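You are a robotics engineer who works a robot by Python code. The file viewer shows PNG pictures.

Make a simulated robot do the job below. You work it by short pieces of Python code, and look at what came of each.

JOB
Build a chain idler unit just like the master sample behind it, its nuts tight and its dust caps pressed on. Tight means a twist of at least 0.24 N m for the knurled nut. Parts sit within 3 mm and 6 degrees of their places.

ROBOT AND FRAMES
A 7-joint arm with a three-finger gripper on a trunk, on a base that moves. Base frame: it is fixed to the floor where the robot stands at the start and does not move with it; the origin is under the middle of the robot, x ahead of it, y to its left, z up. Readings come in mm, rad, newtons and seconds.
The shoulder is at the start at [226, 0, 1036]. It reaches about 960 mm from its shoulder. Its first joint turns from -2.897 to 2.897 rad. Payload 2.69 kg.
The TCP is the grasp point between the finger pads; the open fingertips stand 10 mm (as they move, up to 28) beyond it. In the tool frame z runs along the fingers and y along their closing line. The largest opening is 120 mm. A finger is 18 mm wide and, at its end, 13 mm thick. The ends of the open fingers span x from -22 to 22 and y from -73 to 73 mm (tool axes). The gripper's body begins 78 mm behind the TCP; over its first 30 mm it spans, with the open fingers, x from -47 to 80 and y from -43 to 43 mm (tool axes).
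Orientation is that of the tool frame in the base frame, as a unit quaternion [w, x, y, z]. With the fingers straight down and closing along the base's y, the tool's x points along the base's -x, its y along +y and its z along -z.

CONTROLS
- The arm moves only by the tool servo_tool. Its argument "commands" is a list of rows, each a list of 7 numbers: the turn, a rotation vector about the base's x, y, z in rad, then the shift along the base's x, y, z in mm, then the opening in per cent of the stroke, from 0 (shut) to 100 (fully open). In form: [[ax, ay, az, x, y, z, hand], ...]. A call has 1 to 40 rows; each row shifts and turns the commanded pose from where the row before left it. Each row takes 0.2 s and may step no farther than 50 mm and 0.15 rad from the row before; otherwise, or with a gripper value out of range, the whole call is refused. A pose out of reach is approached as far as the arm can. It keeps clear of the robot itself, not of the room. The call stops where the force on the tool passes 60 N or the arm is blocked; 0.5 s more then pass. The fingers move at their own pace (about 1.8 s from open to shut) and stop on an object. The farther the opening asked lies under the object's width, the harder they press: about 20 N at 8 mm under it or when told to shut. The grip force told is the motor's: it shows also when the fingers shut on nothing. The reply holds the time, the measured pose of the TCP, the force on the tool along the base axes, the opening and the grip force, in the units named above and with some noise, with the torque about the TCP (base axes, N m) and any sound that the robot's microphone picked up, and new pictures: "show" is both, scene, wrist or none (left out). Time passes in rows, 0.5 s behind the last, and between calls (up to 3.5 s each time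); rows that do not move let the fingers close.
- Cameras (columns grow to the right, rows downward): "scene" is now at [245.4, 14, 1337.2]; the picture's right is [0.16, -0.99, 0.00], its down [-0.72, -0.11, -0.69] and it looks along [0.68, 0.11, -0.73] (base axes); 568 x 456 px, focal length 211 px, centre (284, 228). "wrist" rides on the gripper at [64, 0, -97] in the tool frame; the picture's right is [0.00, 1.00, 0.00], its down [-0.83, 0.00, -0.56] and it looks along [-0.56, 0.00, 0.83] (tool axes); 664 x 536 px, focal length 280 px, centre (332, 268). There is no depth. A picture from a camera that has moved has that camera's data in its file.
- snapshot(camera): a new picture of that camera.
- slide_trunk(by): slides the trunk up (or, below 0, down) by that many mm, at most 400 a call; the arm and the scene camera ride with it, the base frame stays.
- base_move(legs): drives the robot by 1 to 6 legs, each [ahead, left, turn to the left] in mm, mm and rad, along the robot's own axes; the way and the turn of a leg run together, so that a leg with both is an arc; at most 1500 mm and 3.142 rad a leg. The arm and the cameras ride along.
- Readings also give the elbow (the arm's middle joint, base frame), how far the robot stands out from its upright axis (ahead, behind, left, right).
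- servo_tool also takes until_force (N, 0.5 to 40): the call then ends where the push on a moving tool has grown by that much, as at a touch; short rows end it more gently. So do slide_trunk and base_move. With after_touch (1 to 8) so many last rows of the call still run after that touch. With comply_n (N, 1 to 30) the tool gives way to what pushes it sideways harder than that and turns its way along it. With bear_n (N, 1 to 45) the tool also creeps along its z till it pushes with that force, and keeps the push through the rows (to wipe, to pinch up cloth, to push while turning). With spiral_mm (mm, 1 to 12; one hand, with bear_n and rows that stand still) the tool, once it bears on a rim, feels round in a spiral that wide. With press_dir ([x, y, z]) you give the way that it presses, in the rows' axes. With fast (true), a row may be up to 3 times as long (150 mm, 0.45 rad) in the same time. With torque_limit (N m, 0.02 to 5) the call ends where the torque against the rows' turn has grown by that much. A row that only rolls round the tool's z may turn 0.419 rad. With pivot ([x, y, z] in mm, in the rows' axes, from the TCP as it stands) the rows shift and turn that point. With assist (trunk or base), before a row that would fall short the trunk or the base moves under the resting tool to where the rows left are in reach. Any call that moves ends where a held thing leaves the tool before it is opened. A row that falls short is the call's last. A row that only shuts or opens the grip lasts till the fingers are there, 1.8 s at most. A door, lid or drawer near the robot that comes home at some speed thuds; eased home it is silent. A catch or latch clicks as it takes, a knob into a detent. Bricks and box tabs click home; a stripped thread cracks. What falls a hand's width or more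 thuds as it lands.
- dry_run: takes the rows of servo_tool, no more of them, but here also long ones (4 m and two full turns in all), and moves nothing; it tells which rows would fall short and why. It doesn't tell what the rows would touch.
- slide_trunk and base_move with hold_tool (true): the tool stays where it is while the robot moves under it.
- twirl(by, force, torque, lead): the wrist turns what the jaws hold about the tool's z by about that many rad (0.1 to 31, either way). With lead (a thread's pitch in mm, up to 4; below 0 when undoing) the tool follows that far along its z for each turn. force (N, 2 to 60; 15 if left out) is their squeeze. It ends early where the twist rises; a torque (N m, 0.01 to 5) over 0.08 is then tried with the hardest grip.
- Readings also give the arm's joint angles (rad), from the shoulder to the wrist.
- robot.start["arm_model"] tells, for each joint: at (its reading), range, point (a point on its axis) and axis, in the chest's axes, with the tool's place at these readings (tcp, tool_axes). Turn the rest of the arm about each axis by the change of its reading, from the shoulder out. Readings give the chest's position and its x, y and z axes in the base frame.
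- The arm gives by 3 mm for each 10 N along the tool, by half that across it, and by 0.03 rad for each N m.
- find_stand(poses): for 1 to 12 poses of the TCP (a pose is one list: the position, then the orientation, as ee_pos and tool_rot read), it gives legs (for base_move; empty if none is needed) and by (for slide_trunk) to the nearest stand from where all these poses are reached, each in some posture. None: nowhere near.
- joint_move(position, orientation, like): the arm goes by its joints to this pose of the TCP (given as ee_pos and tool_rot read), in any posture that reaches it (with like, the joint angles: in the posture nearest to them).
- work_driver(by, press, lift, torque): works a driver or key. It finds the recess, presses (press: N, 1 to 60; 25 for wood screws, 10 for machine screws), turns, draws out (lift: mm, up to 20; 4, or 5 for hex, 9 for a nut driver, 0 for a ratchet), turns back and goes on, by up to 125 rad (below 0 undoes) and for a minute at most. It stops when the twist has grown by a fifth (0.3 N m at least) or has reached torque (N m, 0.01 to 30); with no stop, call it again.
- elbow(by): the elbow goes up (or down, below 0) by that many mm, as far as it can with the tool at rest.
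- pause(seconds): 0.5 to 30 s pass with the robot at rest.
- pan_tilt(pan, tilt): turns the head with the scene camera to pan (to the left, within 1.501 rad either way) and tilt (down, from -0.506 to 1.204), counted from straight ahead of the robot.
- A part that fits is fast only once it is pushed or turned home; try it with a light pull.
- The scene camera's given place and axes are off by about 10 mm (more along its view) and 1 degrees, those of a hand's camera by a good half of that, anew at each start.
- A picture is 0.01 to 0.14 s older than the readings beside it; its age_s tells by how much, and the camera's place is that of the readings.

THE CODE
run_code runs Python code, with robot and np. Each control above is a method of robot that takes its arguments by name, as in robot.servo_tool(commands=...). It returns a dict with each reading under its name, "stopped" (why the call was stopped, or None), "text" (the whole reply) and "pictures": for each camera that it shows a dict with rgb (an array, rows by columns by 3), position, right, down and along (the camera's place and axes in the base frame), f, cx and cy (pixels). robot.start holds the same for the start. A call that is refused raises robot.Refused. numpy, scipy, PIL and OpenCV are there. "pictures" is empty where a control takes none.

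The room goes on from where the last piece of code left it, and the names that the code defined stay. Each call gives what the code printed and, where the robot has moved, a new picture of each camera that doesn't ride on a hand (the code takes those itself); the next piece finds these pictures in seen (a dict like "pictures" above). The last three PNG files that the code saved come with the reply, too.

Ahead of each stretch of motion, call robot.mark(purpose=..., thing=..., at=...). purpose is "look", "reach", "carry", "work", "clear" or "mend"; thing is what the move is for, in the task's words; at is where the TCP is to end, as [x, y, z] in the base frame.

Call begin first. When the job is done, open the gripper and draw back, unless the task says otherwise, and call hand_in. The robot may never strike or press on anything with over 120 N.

Request:
begin()

```text
The code runs in /workdir/runs/start0.
time: 0.0
ee_pos: [494.2, -165.6, 1072.5]
tool_rot: [0.001, 0.0, 1.0, 0.0]
force: [0.9, -0.1, -0.6]
ft_torque: [0.02, -0.03, -0.03]
finger_gap: 120.0
finger_force: 0.0
joint angles: [1.682, 1.854, -0.909, 2.11, -0.949, 1.943, -2.494]
elbow: [213.9, -342.7, 1156.8]
trunk travel left (down, up): [-613.0, 0.0]
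robot x, y, heading: [2.8, -5.3, -0.001]
stands out: [546.0, 306.0, 306.0, 416.0]
chest position: [125.8, 0.6, 1035.4]
chest axes: [[1.0, 0.0, 0.0], [0.0, 1.0, 0.0], [0.0, 0.0, 1.0]]
head pan, tilt: [0.155, 0.812]
at 0 s; pictures: scene
```

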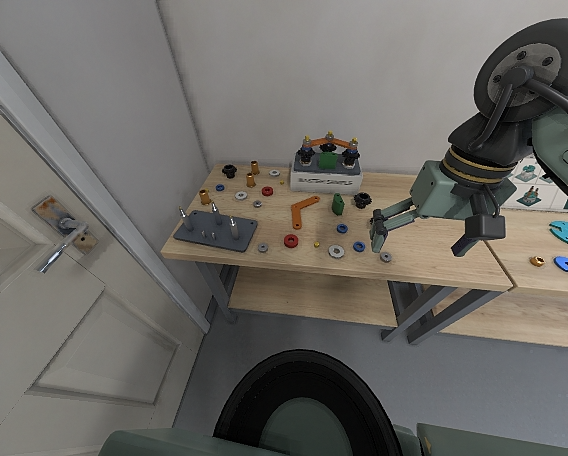

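```python
import numpy as np, cv2
from PIL import Image
print(robot.start.keys())
for k,v in robot.start.items():
    if k!='pictures' and k!='text': print(k,v)
p=robot.start['pictures']['scene']
print({k:v for k,v in p.items() if k!='rgb'})
im=Image.fromarray(p['rgb'])
im.crop((150,115,420,285)).resize((1620,1020),Image.LANCZOS).save('a.png')
r=robot.snapshot(camera='wrist')
print(r['text'])
w=r['pictures']['wrist']
print({k:v for k,v in w.items() if k!='rgb'})
Image.fromarray(w['rgb']).save('w.png')
```

```text
dict_keys(['stopped', 'text', 'time', 'ee_pos', 'tool_rot', 'force', 'ft_torque', 'finger_gap', 'finger_force', 'joint angles', 'elbow', 'trunk travel left (down, up)', 'robot x, y, heading', 'stands out', 'chest position', 'chest axes', 'head pan, tilt', 'pictures', 'arm_model'])
stopped None
time 0.0
ee_pos [494.2, -165.6, 1072.5]
tool_rot [0.001, 0.0, 1.0, 0.0]
force [0.9, -0.1, -0.6]
ft_torque [0.02, -0.03, -0.03]
finger_gap 120.0
finger_force 0.0
joint angles [1.682, 1.854, -0.909, 2.11, -0.949, 1.943, -2.494]
elbow [213.9, -342.7, 1156.8]
trunk travel left (down, up) [-613.0, 0.0]
robot x, y, heading [2.8, -5.3, -0.001]
stands out [546.0, 306.0, 306.0, 416.0]
chest position [125.8, 0.6, 1035.4]
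chest axes [[1.0, 0.0, 0.0], [0.0, 1.0, 0.0], [0.0, 0.0, 1.0]]
head pan, tilt [0.155, 0.812]
arm_model {'at': [1.6818, 1.85371, -0.90879, 2.11028, -0.94894, 1.9422, -2.4939], 'range': [[-2.86234, 2.86234], [-1.15192, 2.16421], [-2.56563, 2.56563], [0.03491, 2.56563], [-2.86234, 2.86234], [-2.00713, 2.00713], [-3.00197, 3.00197]], 'point': [[100.0, 0.0, 100.0], [100.0, 0.0, 0.0], [88.5, -103.1, 30.1], [90.0, -340.6, 121.3], [187.0, -303.3, 182.3], [369.0, -165.8, 271.1], [369.0, -165.8, 201.1]], 'axis': [[0.0, 0.0, -1.0], [-0.9938, 0.1108, 0.0], [-0.1064, -0.9543, 0.2792], [-0.5865, 0.287, 0.7574], [0.7435, 0.5616, 0.363], [-0.6027, 0.798, 0.0], [0.0001, 0.0001, -1.0]], 'slides': [False, False, False, False, False, False, False], 'tcp': [369.0, -165.8, 35.7], 'tool_axes': [[-1.0, 0.0007, -0.0001], [0.0007, 1.0, 0.0001], [0.0001, 0.0001, -1.0]]}
{'position': array([ 245.4,   14. , 1337.2]), 'right': array([ 0.1555, -0.9878,  0.    ]), 'down': array([-0.7165, -0.1128, -0.6884]), 'along': array([ 0.6801,  0.107 , -0.7253]), 'f': 210.7, 'cx': 284.0, 'cy': 228.0, 'age_s': 0.116}
taken
{'position': array([ 431. , -166.4, 1167.5]), 'right': array([-4.5e-03,  1.0e+00, -5.0e-04]), 'down': array([0.8304, 0.004 , 0.5571]), 'along': array([ 0.5571,  0.0021, -0.8304]), 'f': 279.6, 'cx': 332.0, 'cy': 268.0, 'age_s': 0.112}
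at 0 s; pictures: a.png, w.png
```

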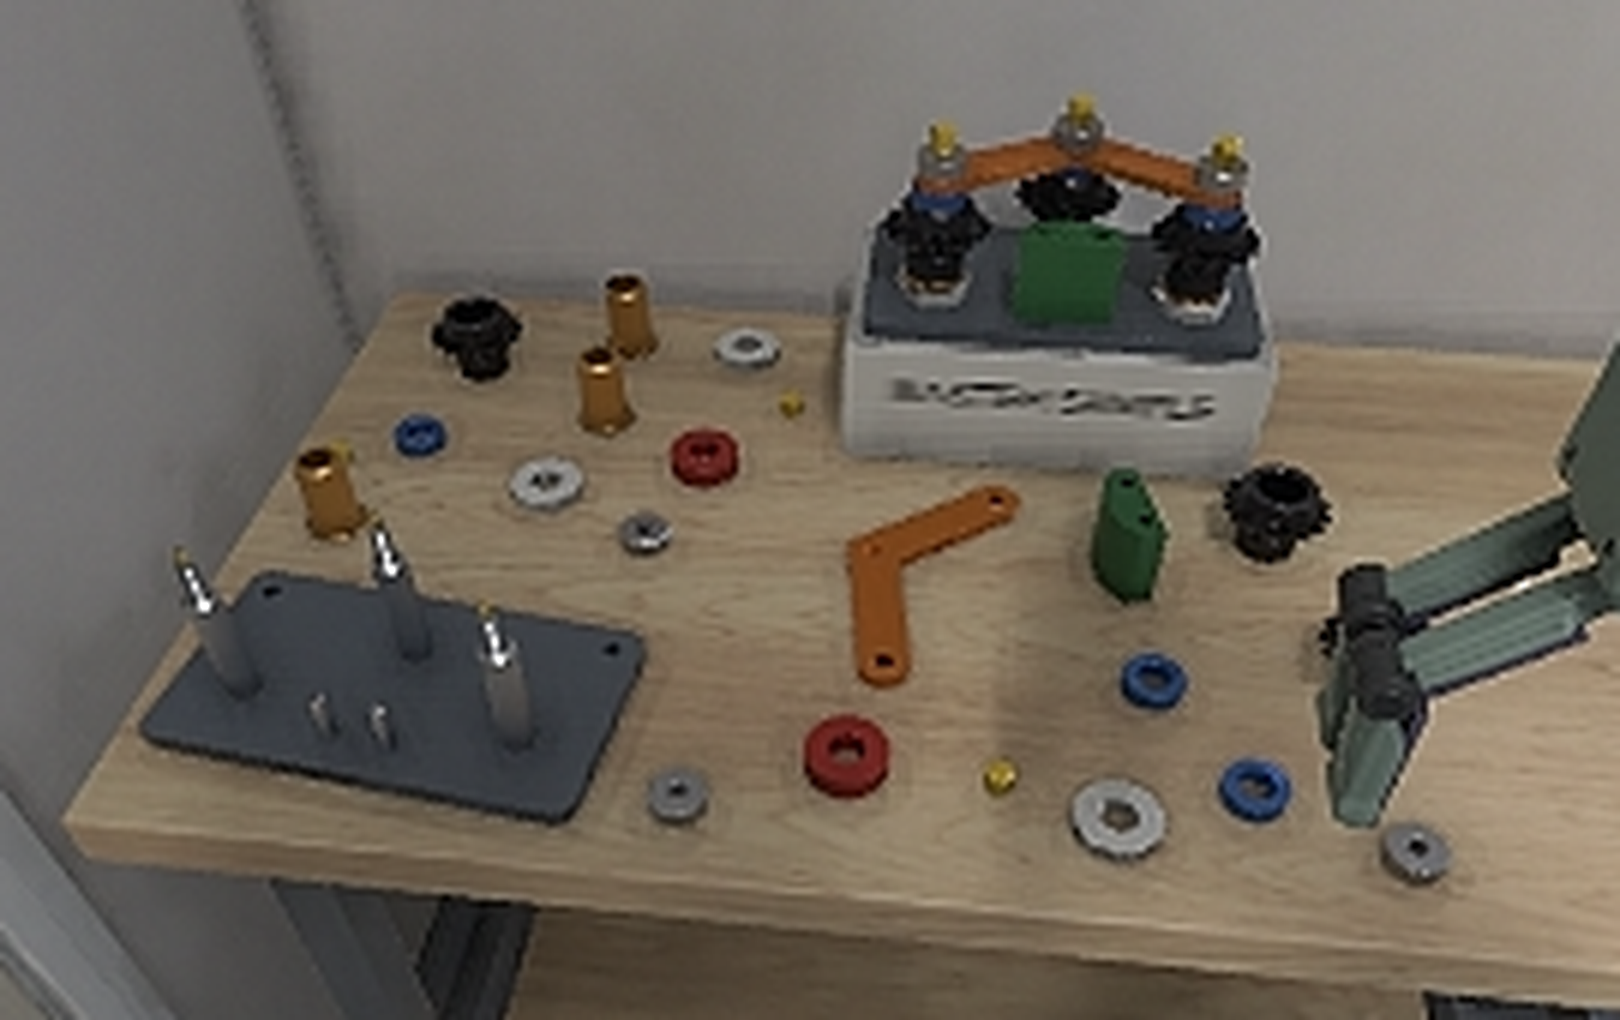

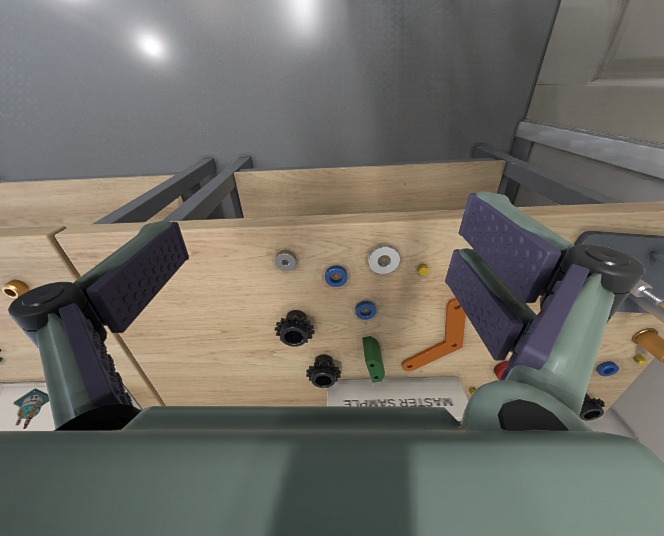

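```python
from scipy.spatial.transform import Rotation as Rot
def ray(c,u,v):
    d=np.array(c['along'])+np.array(c['right'])*(u-c['cx'])/c['f']+np.array(c['down'])*(v-c['cy'])/c['f']
    return np.array(c['position'],float), d/np.linalg.norm(d)
def onz(c,u,v,z):
    o,d=ray(c,u,v); return o+d*(z-o[2])/d[2]
def proj(c,P):
    q=np.asarray(P,float)-c['position']
    z=q@c['along']
    return np.stack([c['cx']+c['f']*(q@c['right'])/z, c['cy']+c['f']*(q@c['down'])/z],-1)
def tri(obs):
    A=np.zeros((3,3));b=np.zeros(3)
    for c,u,v in obs:
        o,d=ray(c,u,v);M=np.eye(3)-np.outer(d,d);A+=M;b+=M@o
    P=np.linalg.solve(A,b)
    return P,[np.round(proj(c,P)-[u,v],1) for c,u,v in obs]
def avg(cam,n=8):
    ps=[robot.snapshot(camera=cam)['pictures'][cam] for i in range(n)]
    c=dict(ps[-1]); c['rgb']=np.mean([p['rgb'].astype(float) for p in ps],0).round().astype(np.uint8)
    for k in ('position','right','down','along'): c[k]=np.mean([p[k] for p in ps],0)
    return c
def crop(c,box,s,name,rot=False):
    im=Image.fromarray(c['rgb']).crop(box); im=im.resize((int(im.width*s),int(im.height*s)),Image.BICUBIC)
    if rot: im=im.rotate(180)
    im.save(name)
S0=avg('scene');W0=avg('wrist')
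for a,b in [((386,257),(286,260)),((336.5,251.5),(384,259.5)),((359,246.5),(336,275.5)),((316.5,244.5),(423,269.5)),((316,198.5),(408,366))]:
    print(tri([(S0,*a),(W0,*b)]))
crop(S0,(280,120,380,200),12,'a.png')
crop(W0,(260,230,664,430),4,'w.png',True)
print(robot.snapshot(camera='scene').keys())
```

```text
(array([ 655.39288951, -231.54308236,  819.18891535]), [array([0.7, 1.4]), array([1.5, 2.6])])
(array([657.63096552, -85.98900419, 813.32026368]), [array([0.3, 1.3]), array([0.9, 2.7])])
(array([ 690.71103348, -157.52181226,  809.87402118]), [array([0.4, 1.5]), array([1. , 2.9])])
(array([676.81969541, -23.45374826, 811.79684558]), [array([0.2, 1.3]), array([0.8, 2.7])])
(array([919.20671838,  -8.64392731, 805.69004295]), [array([-0.2,  0.9]), array([0. , 1.8])])
dict_keys(['stopped', 'text', 'taken', 'pictures'])
at 0 s; pictures: a.png, w.png
```

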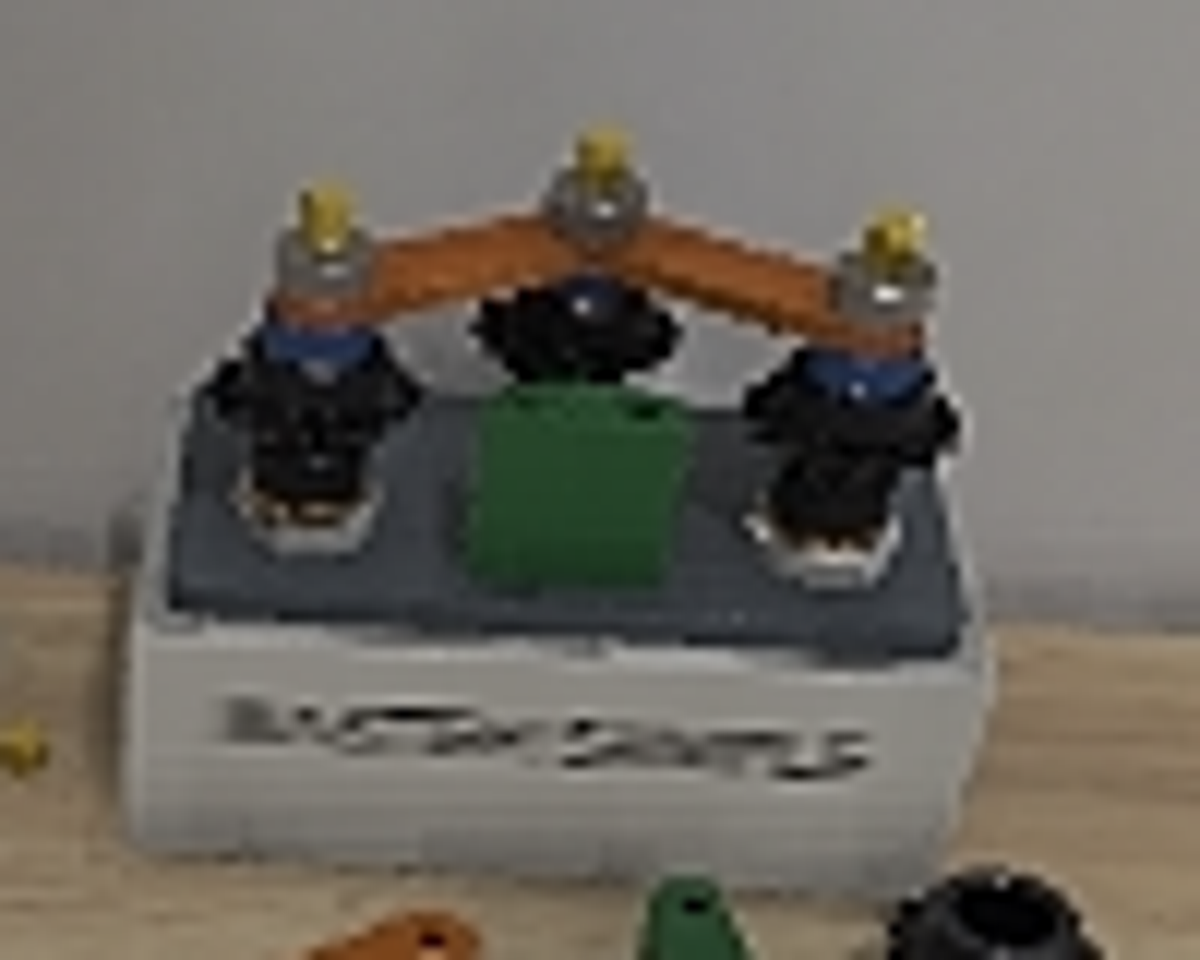

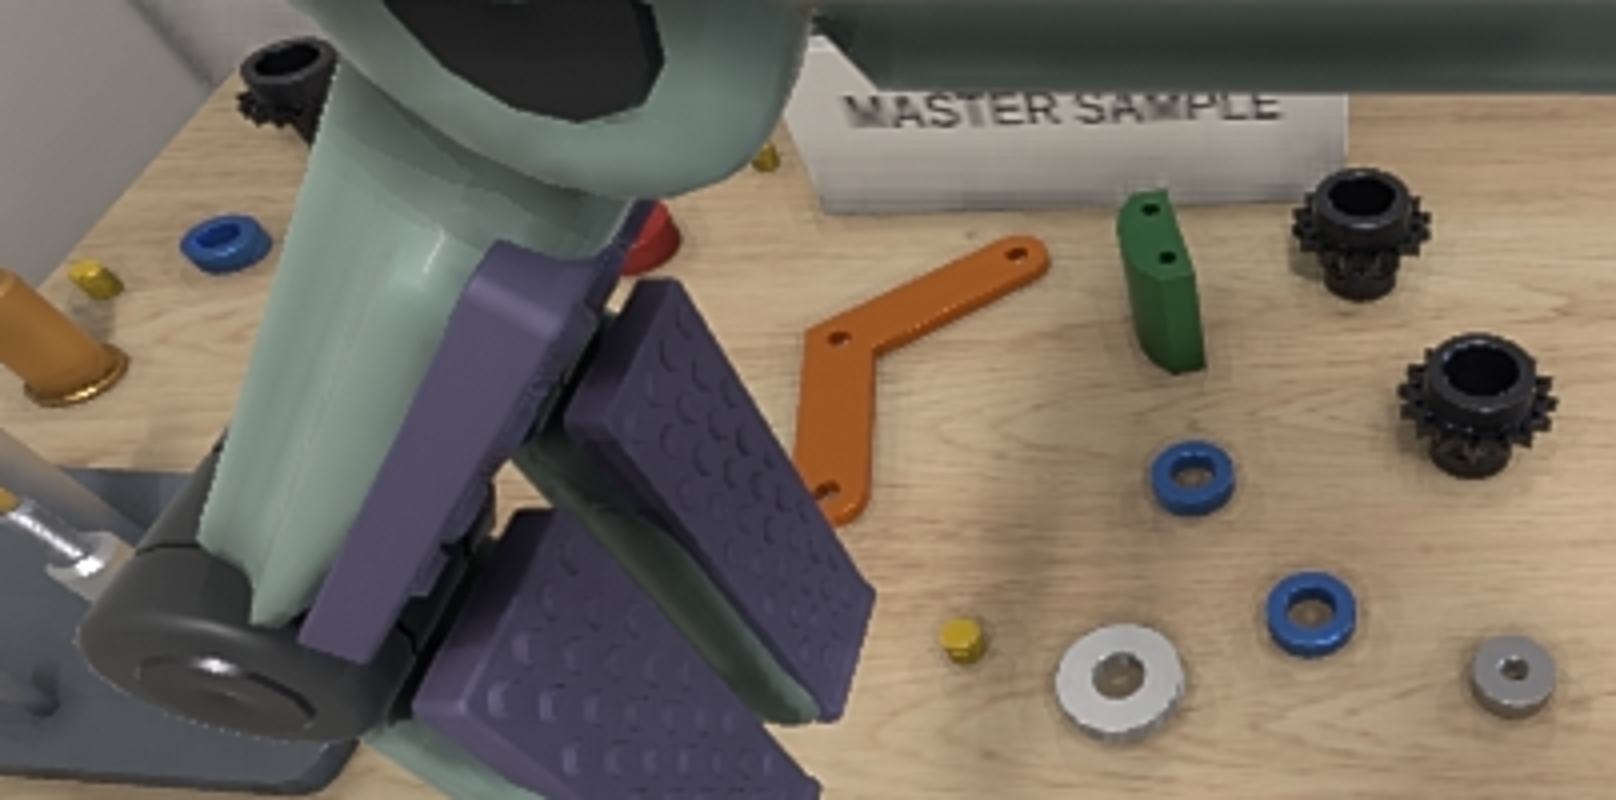

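```python
def sp(x,y): return (150+x/6-0.42,115+y/6-0.42)
items={'sprA':(480,365,800),'bushA':(632,345,800),'bushB':(607,420,800),'bushC':(337,522,800),'wash1':(746,347,805),'cap1':(791,403,805),'blue1':(420,432,808),'cap2':(335,452,805),'wash2':(546,481,805),'red1':(705,452,812),'nut1':(646,530,810),'nut2':(678,793,810),'red2':(846,750,812),'cap3':(1000,775,806),'wash3':(1119,817,805),'blue2':(1255,785,808),'blue3':(1154,678,808),'nut3':(1416,848,810),'green':(1128,580,800),'sprB':(1265,545,800),'brA':(997,500,805),'brM':(873,550,805),'brB':(884,660,805),
'sh1':(240,688,808),'sh2':(414,652,808),'sh3':(516,738,808),'pin1':(327,733,808),'pin2':(386,743,808),'plFL':(140,735,808),'plFR':(570,818,808),'plBR':(648,635,808),'plBL':(262,570,808),'tabFL':(66,822,800),'tabBL':(398,295,800),'tabF':(1600,975,800),'msFL':(845,452,800),'msFR':(1250,482,800)}
for k,(x,y,z) in items.items(): print(k,onz(S0,*sp(x,y),z).round(0))
for n,(u,v) in {'wallfloor':(205,335),'wf2':(170,425),'leg':(233,320),'leg2':(386,340),'leg3':(411,343),'basefront':(297,349)}.items(): print(n,onz(S0,u,v,0).round(0))
Image.fromarray(S0['rgb']).resize((1704,1368),Image.BICUBIC).save('a.png')
```

```text
sprA [1040.  393.  800.]
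bushA [1086.  285.  800.]
bushB [985. 277. 800.]
bushC [844. 424. 800.]
wash1 [1089.  194.  805.]
cap1 [1020.  147.  805.]
blue1 [939. 401. 808.]
cap2 [911. 453. 805.]
wash2 [902. 297. 805.]
red1 [942. 195. 812.]
nut1 [856. 215. 810.]
nut2 [648. 146. 810.]
red2 [690.  62. 812.]
cap3 [690. -22. 806.]
wash3 [672. -85. 805.]
blue2 [ 703. -157.  808.]
blue3 [ 775. -106.  808.]
nut3 [ 672. -234.  810.]
green [868. -94. 800.]
sprB [ 916. -183.  800.]
brA [929.  -8. 805.]
brM [865.  68. 805.]
brB [768.  50. 805.]
sh1 [685. 412. 808.]
sh2 [729. 324. 808.]
sh3 [673. 244. 808.]
pin1 [661. 349. 808.]
pin2 [659. 314. 808.]
plFL [643. 451. 808.]
plFR [624. 199. 808.]
plBR [764. 191. 808.]
plBL [783. 446. 808.]
tabFL [586. 465. 800.]
tabBL [1130.  494.  800.]
tabF [ 616. -313.  800.]
msFL [973. 101. 800.]
msFR [ 983. -179.  800.]
wallfloor [566. 537.   0.]
wf2 [173. 538.   0.]
leg [675. 401.   0.]
leg2 [ 704. -514.    0.]
leg3 [ 710. -654.    0.]
basefront [577.  -8.   0.]
at 0 s; pictures: a.png
```

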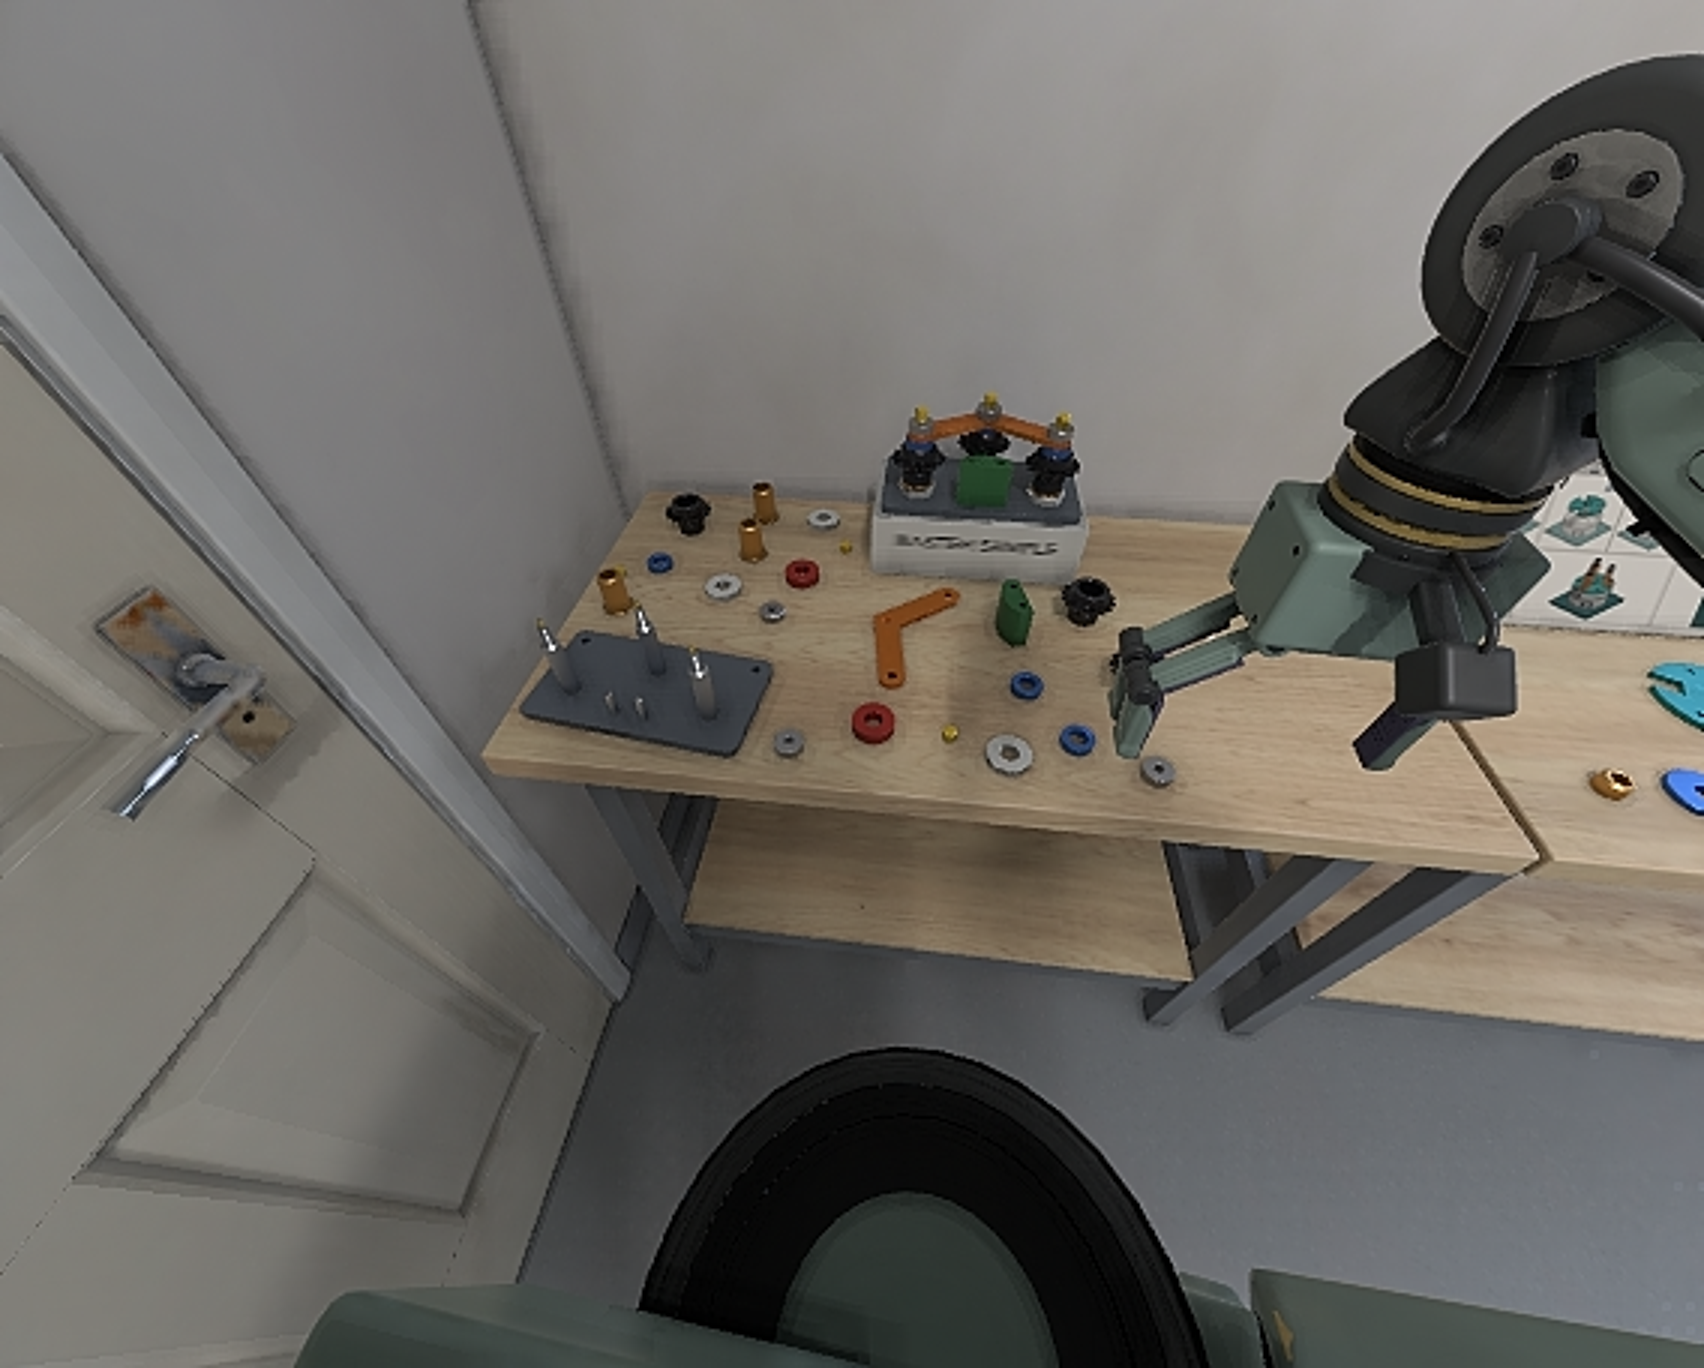

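```python
q=[0,0,1,0]
poses=[[1086,285,830]+q,[1040,393,850]+q,[1086,285,980]+q,[685,412,830]+q,[685,412,1000]+q,[672,-234,825]+q,[916,-183,850]+q,[648,146,825]+q,[911,453,825]+q,[673,244,1000]+q,[690,-22,825]+q]
r=robot.find_stand(poses=poses);print(r)
```

```text
{'stopped': None, 'text': 'legs: None\nby: None', 'legs': None, 'by': None, 'pictures': {}}
at 0 s; pictures: scene
```

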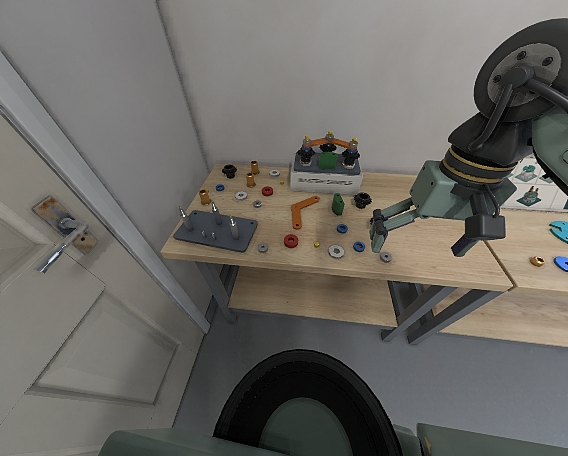

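```python
for p_ in poses:
    print(p_[:3],robot.find_stand(poses=[p_])['text'].replace('\n',' '))
for idx in [(0,1,3,4,8,9),(0,1,3,8),(3,4,5,6,7,9,10),(0,1,3,5,6,7,8,10),(0,1,3,4,5,6,7,8,10)]:
    print(idx,robot.find_stand(poses=[poses[i] for i in idx])['text'].replace('\n',' '))
```

```text
[1086, 285, 830] legs: [[300.0, 150.0, 0.0]] by: 0.0
[1040, 393, 850] legs: [[300.0, 150.0, 0.0]] by: 0.0
[1086, 285, 980] legs: [[300.0, 150.0, 0.0]] by: 0.0
[685, 412, 830] legs: [[75.0, 0.0, 0.0]] by: 0.0
[685, 412, 1000] legs: [[75.0, 75.0, 0.0]] by: 0.0
[672, -234, 825] legs: [] by: 0.0
[916, -183, 850] legs: [[150.0, 0.0, 0.0]] by: 0.0
[648, 146, 825] legs: [] by: 0.0
[911, 453, 825] legs: [[225.0, 150.0, 0.0]] by: 0.0
[673, 244, 1000] legs: [] by: 0.0
[690, -22, 825] legs: [] by: 0.0
(0, 1, 3, 4, 8, 9) legs: [[300.0, 150.0, 0.0]] by: -100.0
(0, 1, 3, 8) legs: [[300.0, 150.0, 0.0]] by: 0.0
(3, 4, 5, 6, 7, 9, 10) legs: [[150.0, 0.0, 0.0]] by: 0.0
(0, 1, 3, 5, 6, 7, 8, 10) legs: [[300.0, 0.0, 0.0], [0.0, 0.0, 0.262]] by: -200.0
(0, 1, 3, 4, 5, 6, 7, 8, 10) legs: [[300.0, 75.0, 0.0], [0.0, 0.0, 0.524]] by: -200.0
at 0 s; pictures: scene
```

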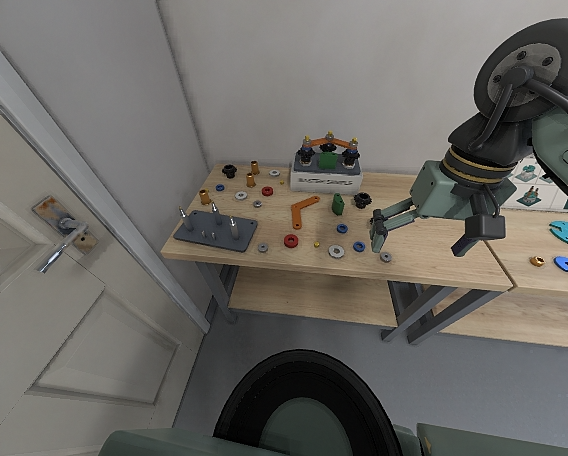

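```python
from scipy.optimize import least_squares
AM=robot.start['arm_model']
q0=np.array(AM['at']);PT=np.array(AM['point']);AX=np.array(AM['axis']);AX/=np.linalg.norm(AX,axis=1)[:,None];RG=np.array(AM['range'])
def fk(qq,full=False):
    R=np.eye(3);t=np.zeros(3);pts=[]
    for i in range(7):
        pts.append(R@PT[i]+t)
        Ri=Rot.from_rotvec(AX[i]*(qq[i]-q0[i])).as_matrix()
        t=t+R@(PT[i]-Ri@PT[i]);R=R@Ri
    P=R@np.array(AM['tcp'])+t;Rt=R@np.array(AM['tool_axes']).T
    return (P,Rt,pts) if full else (P,Rt)
RD=np.array([[-1,0,0],[0,1,0],[0,0,-1.]])
def Rz(a): return Rot.from_rotvec([0,0,a]).as_matrix()
def ik(P,R,chest,seed,head=0):
    Pc=Rz(-head)@(np.array(P)-chest);Rc=Rz(-head)@R
    def f(qq):
        p,r=fk(qq);return np.r_[p-Pc,200*Rot.from_matrix(r@Rc.T).as_rotvec(),0.5*(qq-seed)]
    s=least_squares(f,np.clip(seed,RG[:,0]+.051,RG[:,1]-.051),bounds=(RG[:,0]+.05,RG[:,1]-.05))
    return s.x,np.linalg.norm(s.fun[:6])
for st in [(200,100,0),(240,120,0),(250,100,-60)]:
    ch=np.array([125.8+st[0],st[1],1035.4+st[2]]);print(st)
    for p_ in poses:
        qq,e=ik(p_[:3],RD,ch,q0);print(p_[:3],qq.round(2),round(e,1),(fk(qq,True)[2][3]+ch).round())
```

```text
(200, 100, 0)
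[1086, 285, 830] [ 0.15  1.6  -1.53  0.84 -1.57  1.62 -2.45] 0.0 [ 787.   82. 1048.]
[1040, 393, 850] [-0.01  1.63 -1.52  0.87 -1.56  1.65 -2.26] 0.0 [ 785.  138. 1058.]
[1086, 285, 980] [ 0.03  1.81 -1.48  0.6  -1.5   1.82 -2.56] 0.0 [ 776.  123. 1125.]
[685, 412, 830] [ 0.2   1.63 -1.52  2.14 -1.49  1.58 -1.19] 0.0 [ 785.   64. 1060.]
[685, 412, 1000] [ 0.27  2.11 -1.35  1.99 -0.99  1.54 -1.37] 0.0 [ 728.   53. 1228.]
[672, -234, 825] [ 1.98  1.54 -1.48  2.13 -1.57  1.67 -2.95] 10.0 [ 316. -244. 1027.]
[916, -183, 850] [ 1.29  1.61 -1.48  1.53 -1.54  1.66 -2.9 ] 0.0 [ 560. -236. 1052.]
[648, 146, 825] [ 1.06  1.66 -1.51  2.52 -1.33  1.58 -1.69] 39.5 [ 632. -195. 1069.]
[911, 453, 825] [ 0.06  1.59 -1.53  1.38 -1.56  1.62 -1.82] 0.0 [ 787.  114. 1044.]
[673, 244, 1000] [ 0.9   2.11 -1.08  2.33 -0.86  1.51 -1.6 ] 0.0 [ 636. -116. 1236.]
[690, -22, 825] [ 1.68  1.56 -1.48  2.51 -1.5   1.64 -2.32] 0.0 [ 420. -262. 1033.]
(240, 120, 0)
[1086, 285, 830] [ 0.32  1.6  -1.53  1.15 -1.57  1.62 -2.31] 0.0 [ 819.   42. 1046.]
[1040, 393, 850] [ 0.15  1.63 -1.52  1.18 -1.54  1.64 -2.11] 0.0 [ 826.  102. 1058.]
[1086, 285, 980] [ 0.25  1.82 -1.45  0.99 -1.43  1.81 -2.37] 0.0 [ 812.   67. 1127.]
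[685, 412, 830] [ 0.21  1.65 -1.52  2.27 -1.47  1.56 -1.08] 0.0 [ 824.   78. 1066.]
[685, 412, 1000] [ 0.31  2.11 -1.26  2.11 -0.96  1.53 -1.27] 0.0 [ 764.   59. 1231.]
[672, -234, 825] [ 2.08  1.6  -1.52  2.18 -1.57  1.63 -2.95] 24.9 [ 321. -211. 1047.]
[916, -183, 850] [ 1.41  1.6  -1.47  1.63 -1.53  1.66 -2.91] 0.0 [ 559. -229. 1050.]
[648, 146, 825] [ 1.08  1.3  -1.4   2.52 -1.34  1.96 -1.64] 67.8 [ 660. -171.  944.]
[911, 453, 825] [ 0.15  1.59 -1.53  1.58 -1.55  1.61 -1.71] 0.0 [ 827.  102. 1044.]
[673, 244, 1000] [ 1.01  2.11 -0.96  2.44 -0.78  1.49 -1.57] 0.0 [ 648. -117. 1239.]
[690, -22, 825] [ 1.82  1.53 -1.46  2.52 -1.46  1.69 -2.44] 14.5 [ 412. -238. 1024.]
(250, 100, -60)
[1086, 285, 830] [ 0.28  1.69 -1.49  1.14 -1.5   1.69 -2.27] 0.0 [ 829.   35. 1020.]
[1040, 393, 850] [ 0.09  1.72 -1.48  1.13 -1.47  1.71 -2.09] 0.0 [ 833.  101. 1032.]
[1086, 285, 980] [ 0.17  1.9  -1.43  0.88 -1.4   1.89 -2.38] 0.0 [ 815.   76. 1097.]
[685, 412, 830] [ 0.17  1.9  -1.47  2.21 -1.24  1.45 -1.11] 0.0 [ 816.   76. 1096.]
[685, 412, 1000] [ 0.21  2.11 -1.16  1.97 -0.91  1.68 -1.23] 0.0 [ 777.   68. 1174.]
[672, -234, 825] [ 2.05  1.41 -1.23  2.2  -1.52  1.96 -2.95] 15.2 [ 342. -233.  930.]
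[916, -183, 850] [ 1.41  1.67 -1.39  1.67 -1.45  1.74 -2.86] 0.0 [ 566. -247. 1019.]
[648, 146, 825] [ 1.14  2.11 -1.37  2.52 -0.88  1.36 -1.84] 63.5 [ 635. -162. 1168.]
[911, 453, 825] [ 0.09  1.7  -1.49  1.54 -1.44  1.65 -1.69] 0.0 [ 834.  101. 1026.]
[673, 244, 1000] [ 0.89  2.11 -0.85  2.31 -0.7   1.65 -1.48] 0.0 [ 683. -114. 1182.]
[690, -22, 825] [ 1.75  1.53 -1.23  2.52 -1.24  1.82 -2.33] 18.8 [ 446. -260.  973.]
at 0 s; pictures: none, as the robot has not moved
```

```python
for i in range(4):
    r=robot.snapshot(camera='wrist');p=r['pictures']['wrist'];print(p['position'],p['along'],p['right'],p['age_s'],r['taken'])
for st in [(175,150,0),(160,160,0),(170,100,0)]:
    ch=np.array([125.8+st[0],st[1],1035.4+st[2]]);print(st)
    for p_ in poses:
        qq,e=ik(p_[:3],Rz(-0.5 if p_[1]<0 else 0)@RD,ch,q0);print(p_[:3],qq.round(2),round(e,1),(fk(qq,True)[2][3]+ch).round())
```

```text
[ 431.  -166.4 1167.5] [ 0.5571  0.0021 -0.8304] [-4.5e-03  1.0e+00 -5.0e-04] 0.112 
[ 431.  -166.4 1167.5] [ 0.5571  0.0021 -0.8304] [-4.5e-03  1.0e+00 -5.0e-04] 0.112 
[ 431.  -166.4 1167.5] [ 0.5571  0.0021 -0.8304] [-4.5e-03  1.0e+00 -5.0e-04] 0.112 
[ 431.  -166.4 1167.5] [ 0.5571  0.0021 -0.8304] [-4.5e-03  1.0e+00 -5.0e-04] 0.112 
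(175, 150, 0)
[1086, 285, 830] [ 0.16  1.6  -1.53  0.72 -1.58  1.62 -2.59] 0.0 [ 761.  126. 1048.]
[1040, 393, 850] [ 0.06  1.63 -1.52  0.84 -1.56  1.65 -2.35] 0.0 [ 762.  164. 1058.]
[1086, 285, 980] [-0.01  1.82 -1.51  0.35 -1.54  1.82 -2.76] 0.0 [ 749.  190. 1125.]
[685, 412, 830] [ 0.36  1.63 -1.51  2.21 -1.49  1.58 -1.29] 0.0 [ 749.   56. 1059.]
[685, 412, 1000] [ 0.44  2.11 -1.31  2.05 -0.97  1.53 -1.48] 0.0 [ 689.   50. 1229.]
[672, -234, 825] [ 1.91  1.56 -1.49  1.92 -1.56  1.65 -2.64] 0.0 [ 313. -201. 1032.]
[916, -183, 850] [ 1.23  1.62 -1.5   1.3  -1.55  1.66 -2.56] 0.0 [ 556. -176. 1054.]
[648, 146, 825] [ 1.28  1.6  -1.49  2.52 -1.39  1.62 -1.9 ] 26.2 [ 539. -184. 1050.]
[911, 453, 825] [ 0.17  1.59 -1.53  1.41 -1.56  1.62 -1.9 ] 0.0 [ 761.  124. 1044.]
[673, 244, 1000] [ 1.09  2.11 -1.09  2.32 -0.86  1.51 -1.8 ] 0.0 [ 566. -102. 1236.]
[690, -22, 825] [ 1.72  1.56 -1.49  2.37 -1.52  1.63 -1.99] 0.0 [ 383. -211. 1036.]
(160, 160, 0)
[1086, 285, 830] [ 0.1   1.6  -1.54  0.55 -1.58  1.62 -2.69] 0.0 [ 747.  159. 1049.]
[1040, 393, 850] [ 0.03  1.63 -1.53  0.74 -1.56  1.65 -2.43] 0.0 [ 746.  184. 1058.]
[1086, 285, 980] [-0.08  1.82 -1.54  0.2  -1.56  1.8  -2.86] 6.8 [ 731.  221. 1125.]
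[685, 412, 830] [ 0.4   1.63 -1.51  2.19 -1.49  1.58 -1.35] 0.0 [ 731.   53. 1058.]
[685, 412, 1000] [ 0.48  2.11 -1.32  2.03 -0.98  1.53 -1.53] 0.0 [ 671.   51. 1229.]
[672, -234, 825] [ 1.87  1.56 -1.5   1.86 -1.56  1.65 -2.65] 0.0 [ 314. -194. 1033.]
[916, -183, 850] [ 1.18  1.62 -1.5   1.2  -1.55  1.65 -2.61] 0.0 [ 556. -158. 1055.]
[648, 146, 825] [ 1.31  1.6  -1.49  2.52 -1.43  1.62 -1.93] 16.3 [ 512. -179. 1048.]
[911, 453, 825] [ 0.18  1.59 -1.53  1.37 -1.56  1.62 -1.95] 0.0 [ 746.  131. 1044.]
[673, 244, 1000] [ 1.11  2.11 -1.12  2.3  -0.88  1.51 -1.85] 0.0 [ 547.  -95. 1235.]
[690, -22, 825] [ 1.69  1.56 -1.49  2.31 -1.52  1.64 -2.02] 0.0 [ 377. -202. 1035.]
(170, 100, 0)
[1086, 285, 830] [-0.01  1.61 -1.54  0.5  -1.58  1.62 -2.63] 0.0 [ 755.  140. 1049.]
[1040, 393, 850] [-0.13  1.63 -1.53  0.59 -1.57  1.64 -2.42] 0.0 [ 747.  182. 1059.]
[1086, 285, 980] [-0.16  1.82 -1.55  0.2  -1.55  1.79 -2.78] 8.9 [ 734.  191. 1125.]
[685, 412, 830] [ 0.22  1.62 -1.52  2.08 -1.5   1.59 -1.28] 0.0 [ 754.   57. 1057.]
[685, 412, 1000] [ 0.27  2.11 -1.39  1.92 -1.    1.54 -1.45] 0.0 [ 699.   51. 1227.]
[672, -234, 825] [ 1.9   1.55 -1.49  2.05 -1.55  1.65 -2.49] 0.0 [ 312. -252. 1032.]
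[916, -183, 850] [ 1.2   1.61 -1.49  1.41 -1.54  1.66 -2.43] 0.0 [ 558. -223. 1054.]
[648, 146, 825] [ 1.08  1.64 -1.5   2.52 -1.4   1.58 -1.71] 20.3 [ 596. -200. 1062.]
[911, 453, 825] [ 0.02  1.59 -1.53  1.25 -1.56  1.62 -1.91] 0.0 [ 756.  126. 1044.]
[673, 244, 1000] [ 0.89  2.11 -1.15  2.26 -0.9   1.51 -1.67] 0.0 [ 611. -112. 1234.]
[690, -22, 825] [ 1.6   1.57 -1.49  2.42 -1.51  1.62 -1.82] 0.0 [ 419. -261. 1039.]
at 0 s; pictures: none, as the robot has not moved
```

```python
print(onz(S0,42,268,1000).round(),onz(S0,85,228,1000).round())
LOG=[]
def st(r):
    global CUR
    CUR=r
    print('t',r['time'],'pos',r['ee_pos'],'q',r['tool_rot'],'F',r['force'],'T',r['ft_torque'],'gap',r['finger_gap'],'ff',r['finger_force'],'STOP' if r['stopped'] else '',r['stopped'] or '')
robot.mark(purpose='reach',thing='the bench with the parts',at=[669,-26,1072])
r=robot.base_move(legs=[[175,140,0]]);print(r['text']);st(r)
S1=r['pictures']['scene'];W1=robot.snapshot(camera='wrist')['pictures']['wrist'];R1=r
crop(S1,(110,130,450,340),5,'a.png');crop(W1,(0,0,664,536),2,'w.png',True)
```

```text
[ 389.  495. 1000.] [ 493.  497. 1000.]
time: 2.0
ee_pos: [673.6, -24.1, 1071.9]
tool_rot: [0.001, 0.001, 1.0, 0.0]
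force: [-0.2, -0.1, 0.5]
ft_torque: [-0.02, 0.0, 0.0]
finger_gap: 120.0
finger_force: 0.0
joint angles: [1.682, 1.854, -0.909, 2.11, -0.949, 1.943, -2.494]
elbow: [394.6, -197.5, 1159.2]
trunk travel left (down, up): [-613.0, 0.0]
robot x, y, heading: [178.8, 144.8, -0.001]
stands out: [546.0, 306.0, 306.0, 416.0]
chest position: [304.2, 142.0, 1035.4]
chest axes: [[1.0, -0.0013, 0.0], [0.0013, 1.0, -0.0001], [0.0, 0.0001, 1.0]]
head pan, tilt: [0.155, 0.812]
t 2.0 pos [673.6, -24.1, 1071.9] q [0.001, 0.001, 1.0, 0.0] F [-0.2, -0.1, 0.5] T [-0.02, 0.0, 0.0] gap 120.0 ff 0.0
at 2 s; pictures: scene, a.png, w.png
```

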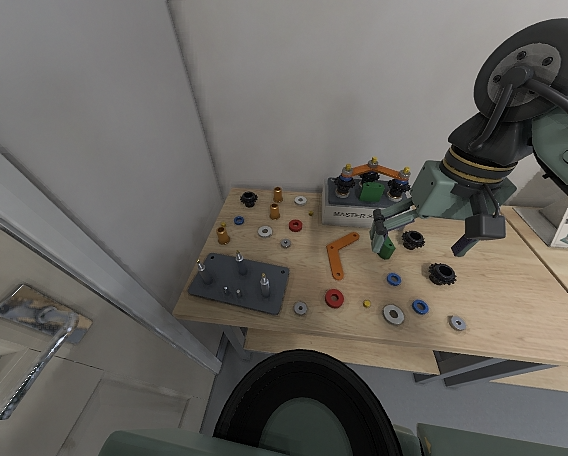

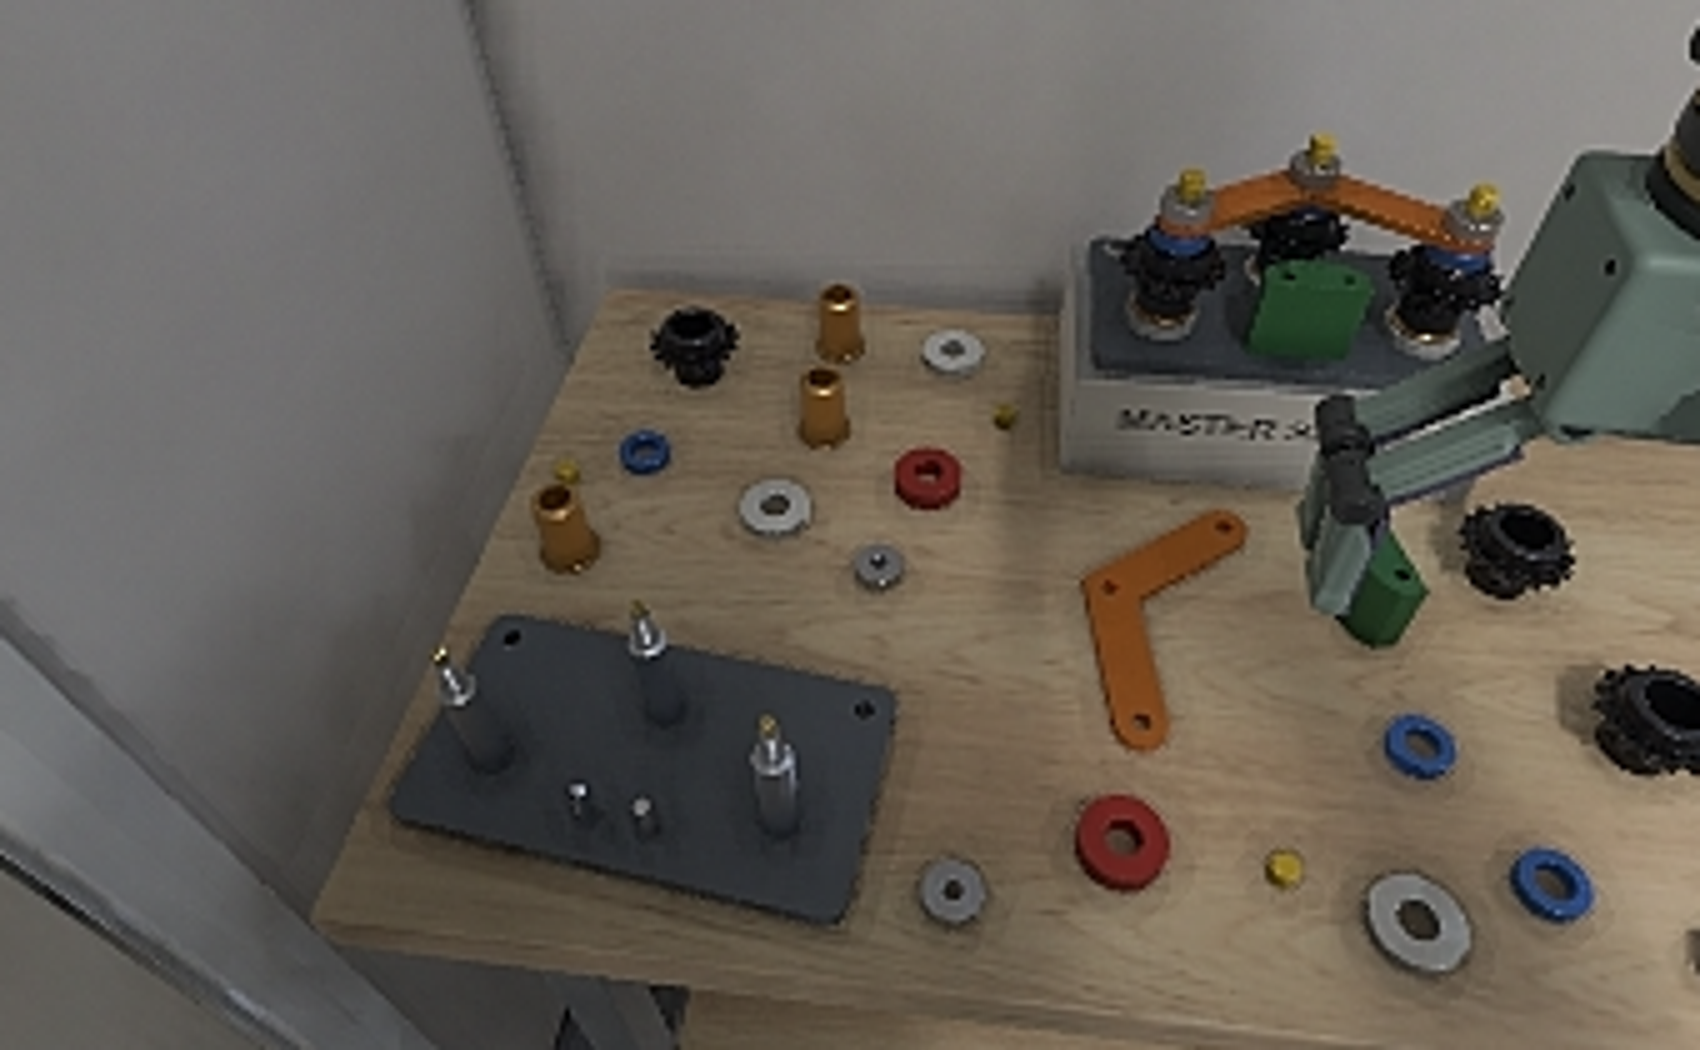

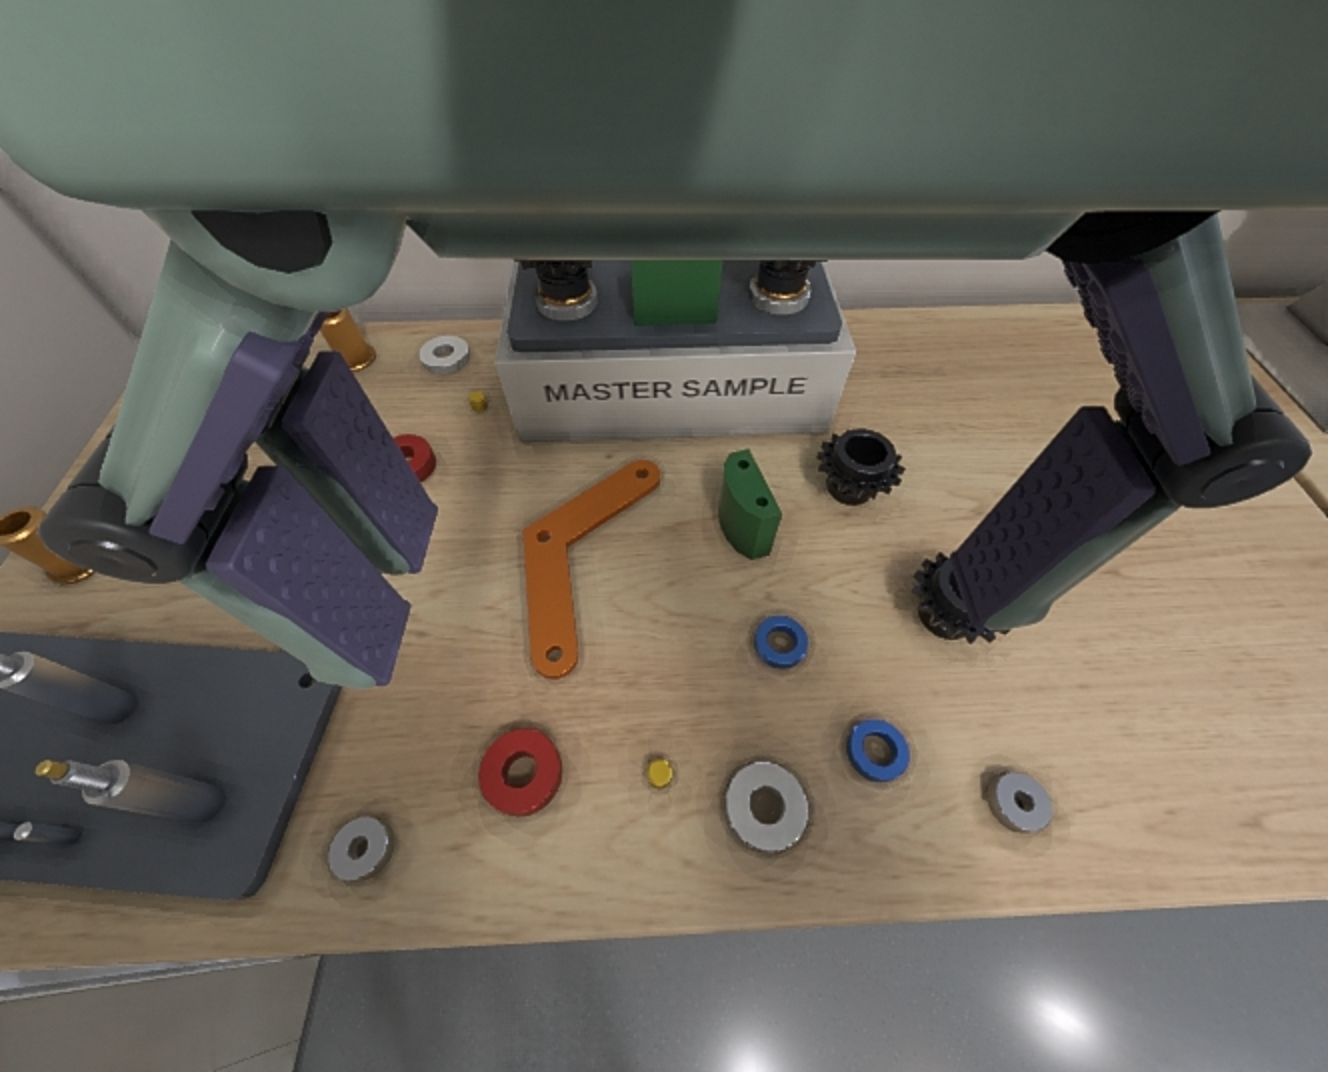

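```python
def wp(x,y): return (663.5-x/2+0.25-0.25,535.5-y/2)   # from rotated 2x picture
def Rq(q): return Rot.from_quat([q[1],q[2],q[3],q[0]]).as_matrix()
def mount(c,r):
    R=Rq(r['tool_rot']);return R.T@(c['position']-np.array(r['ee_pos'])),R.T@np.array([c['right'],c['down'],c['along']]).T
print(mount(W0,robot.start));print(mount(W1,R1))
for n,a,b in [('nut3',(286,260),wp(1023,800)),('wash3',(384,259.5),wp(767,806)),('blue2',(336,275.5),wp(879,749)),('cap3',(423,269.5),wp(660,772)),('brA',(409.5,366),wp(642,473)),('green',(376,377),wp(743,464)),('boxFL',(457.5,376.5),wp(520,439)),('boxFR',(328,378),wp(828,430))]:
    print(n,tri([(W0,*a),(W1,*b)]))
def s1(x,y): return (110+x/5-0.4,130+y/5-0.4)
for n,a,b in [('wash3',(1119,817),(1418,920)),('wash1',(746,346),(953,351)),('tabBL',(398,295),(610,291)),('capL',(943,130),(1191,178)),('capM',(1081,103),(1322,142)),('capR',(1230,143),(1486,193)),('sh3',(484,608),(768,722)),('sh1',(180,552),(440,654)),('bushA',(624,285),(838,294))]:
    print(n,tri([(S0,*sp(*a)),(S1,*s1(*b))]))
crop(W1,(230,310,470,410),6,'w.png',True)
crop(S1,(315,145,425,235),12,'a.png')
```

```text
(array([ 63.00987379,  -0.8       , -95.12620987]), array([[ 4.50099100e-03, -8.31512538e-01, -5.55438087e-01],
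       [ 1.00000000e+00,  4.00000000e-03,  2.10000000e-03],
       [ 4.90999009e-04, -5.55438087e-01,  8.31512538e-01]]))
(array([ 64.31154238,   1.27118846, -95.62881154]), array([[ 2.89939240e-03, -8.31709075e-01, -5.55135176e-01],
       [ 9.99996201e-01,  2.26230908e-03,  1.81193518e-03],
       [-3.03799392e-04, -5.55137691e-01,  8.31711935e-01]]))
nut3 (array([ 663.46368637, -237.58846706,  800.3485738 ]), [array([-0.4,  0.4]), array([ 0.5, -0.5])])
wash3 (array([660.77274172, -84.79554159, 800.48171842]), [array([ 0.2, -0.1]), array([-0.2,  0.2])])
blue2 (array([ 693.64688336, -159.05611457,  798.02328926]), [array([-0.1,  0.1]), array([ 0.1, -0.1])])
cap3 (array([679.73897424, -20.78647277, 799.85116857]), [array([ 0.1, -0. ]), array([-0.1,  0.1])])
brA (array([917.78026501,  -4.74192625, 802.04246802]), [array([ 0.1, -0.1]), array([-0.2,  0.2])])
green (array([886.79112006, -82.62606835, 849.40860622]), [array([ 0.2, -0.2]), array([-0.2,  0.3])])
boxFL (array([962.52218206, 107.34396464, 795.52831395]), [array([-0.1,  0.1]), array([ 0.2, -0.1])])
boxFR (array([ 976.32314047, -173.73371489,  791.80013041]), [array([-0.4,  0.6]), array([ 0.5, -0.6])])
wash3 (array([674.07169092, -85.30928752, 801.43843151]), [array([-0.2,  0.2]), array([ 0.3, -0.3])])
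wash1 (array([1080.37886399,  193.11590683,  810.27616403]), [array([-0.2,  0.2]), array([ 0.2, -0.2])])
tabBL (array([1123.37695922,  491.22310143,  803.49574144]), [array([-0.1,  0. ]), array([ 0.1, -0.1])])
capL (array([1024.94102305,   53.22859737, 1006.50423355]), [array([-0.3,  0.5]), array([ 0.4, -0.6])])
capM (array([1081.32006974,  -30.48461619, 1006.30484709]), [array([-0.2,  0.3]), array([ 0.2, -0.3])])
capR (array([1034.90328767, -119.37093116, 1006.08200522]), [array([-0.3,  0.5]), array([ 0.4, -0.5])])
sh3 (array([674.40517762, 244.41868342, 905.23306214]), [array([-0.1,  0. ]), array([ 0.1, -0.1])])
sh1 (array([681.82299998, 407.42514548, 913.7367665 ]), [array([-0.2,  0. ]), array([ 0.3, -0.1])])
bushA (array([1083.66980733,  285.37608071,  851.91225968]), [array([-0.1,  0.1]), array([ 0.1, -0.1])])
at 2 s; pictures: w.png, a.png
```

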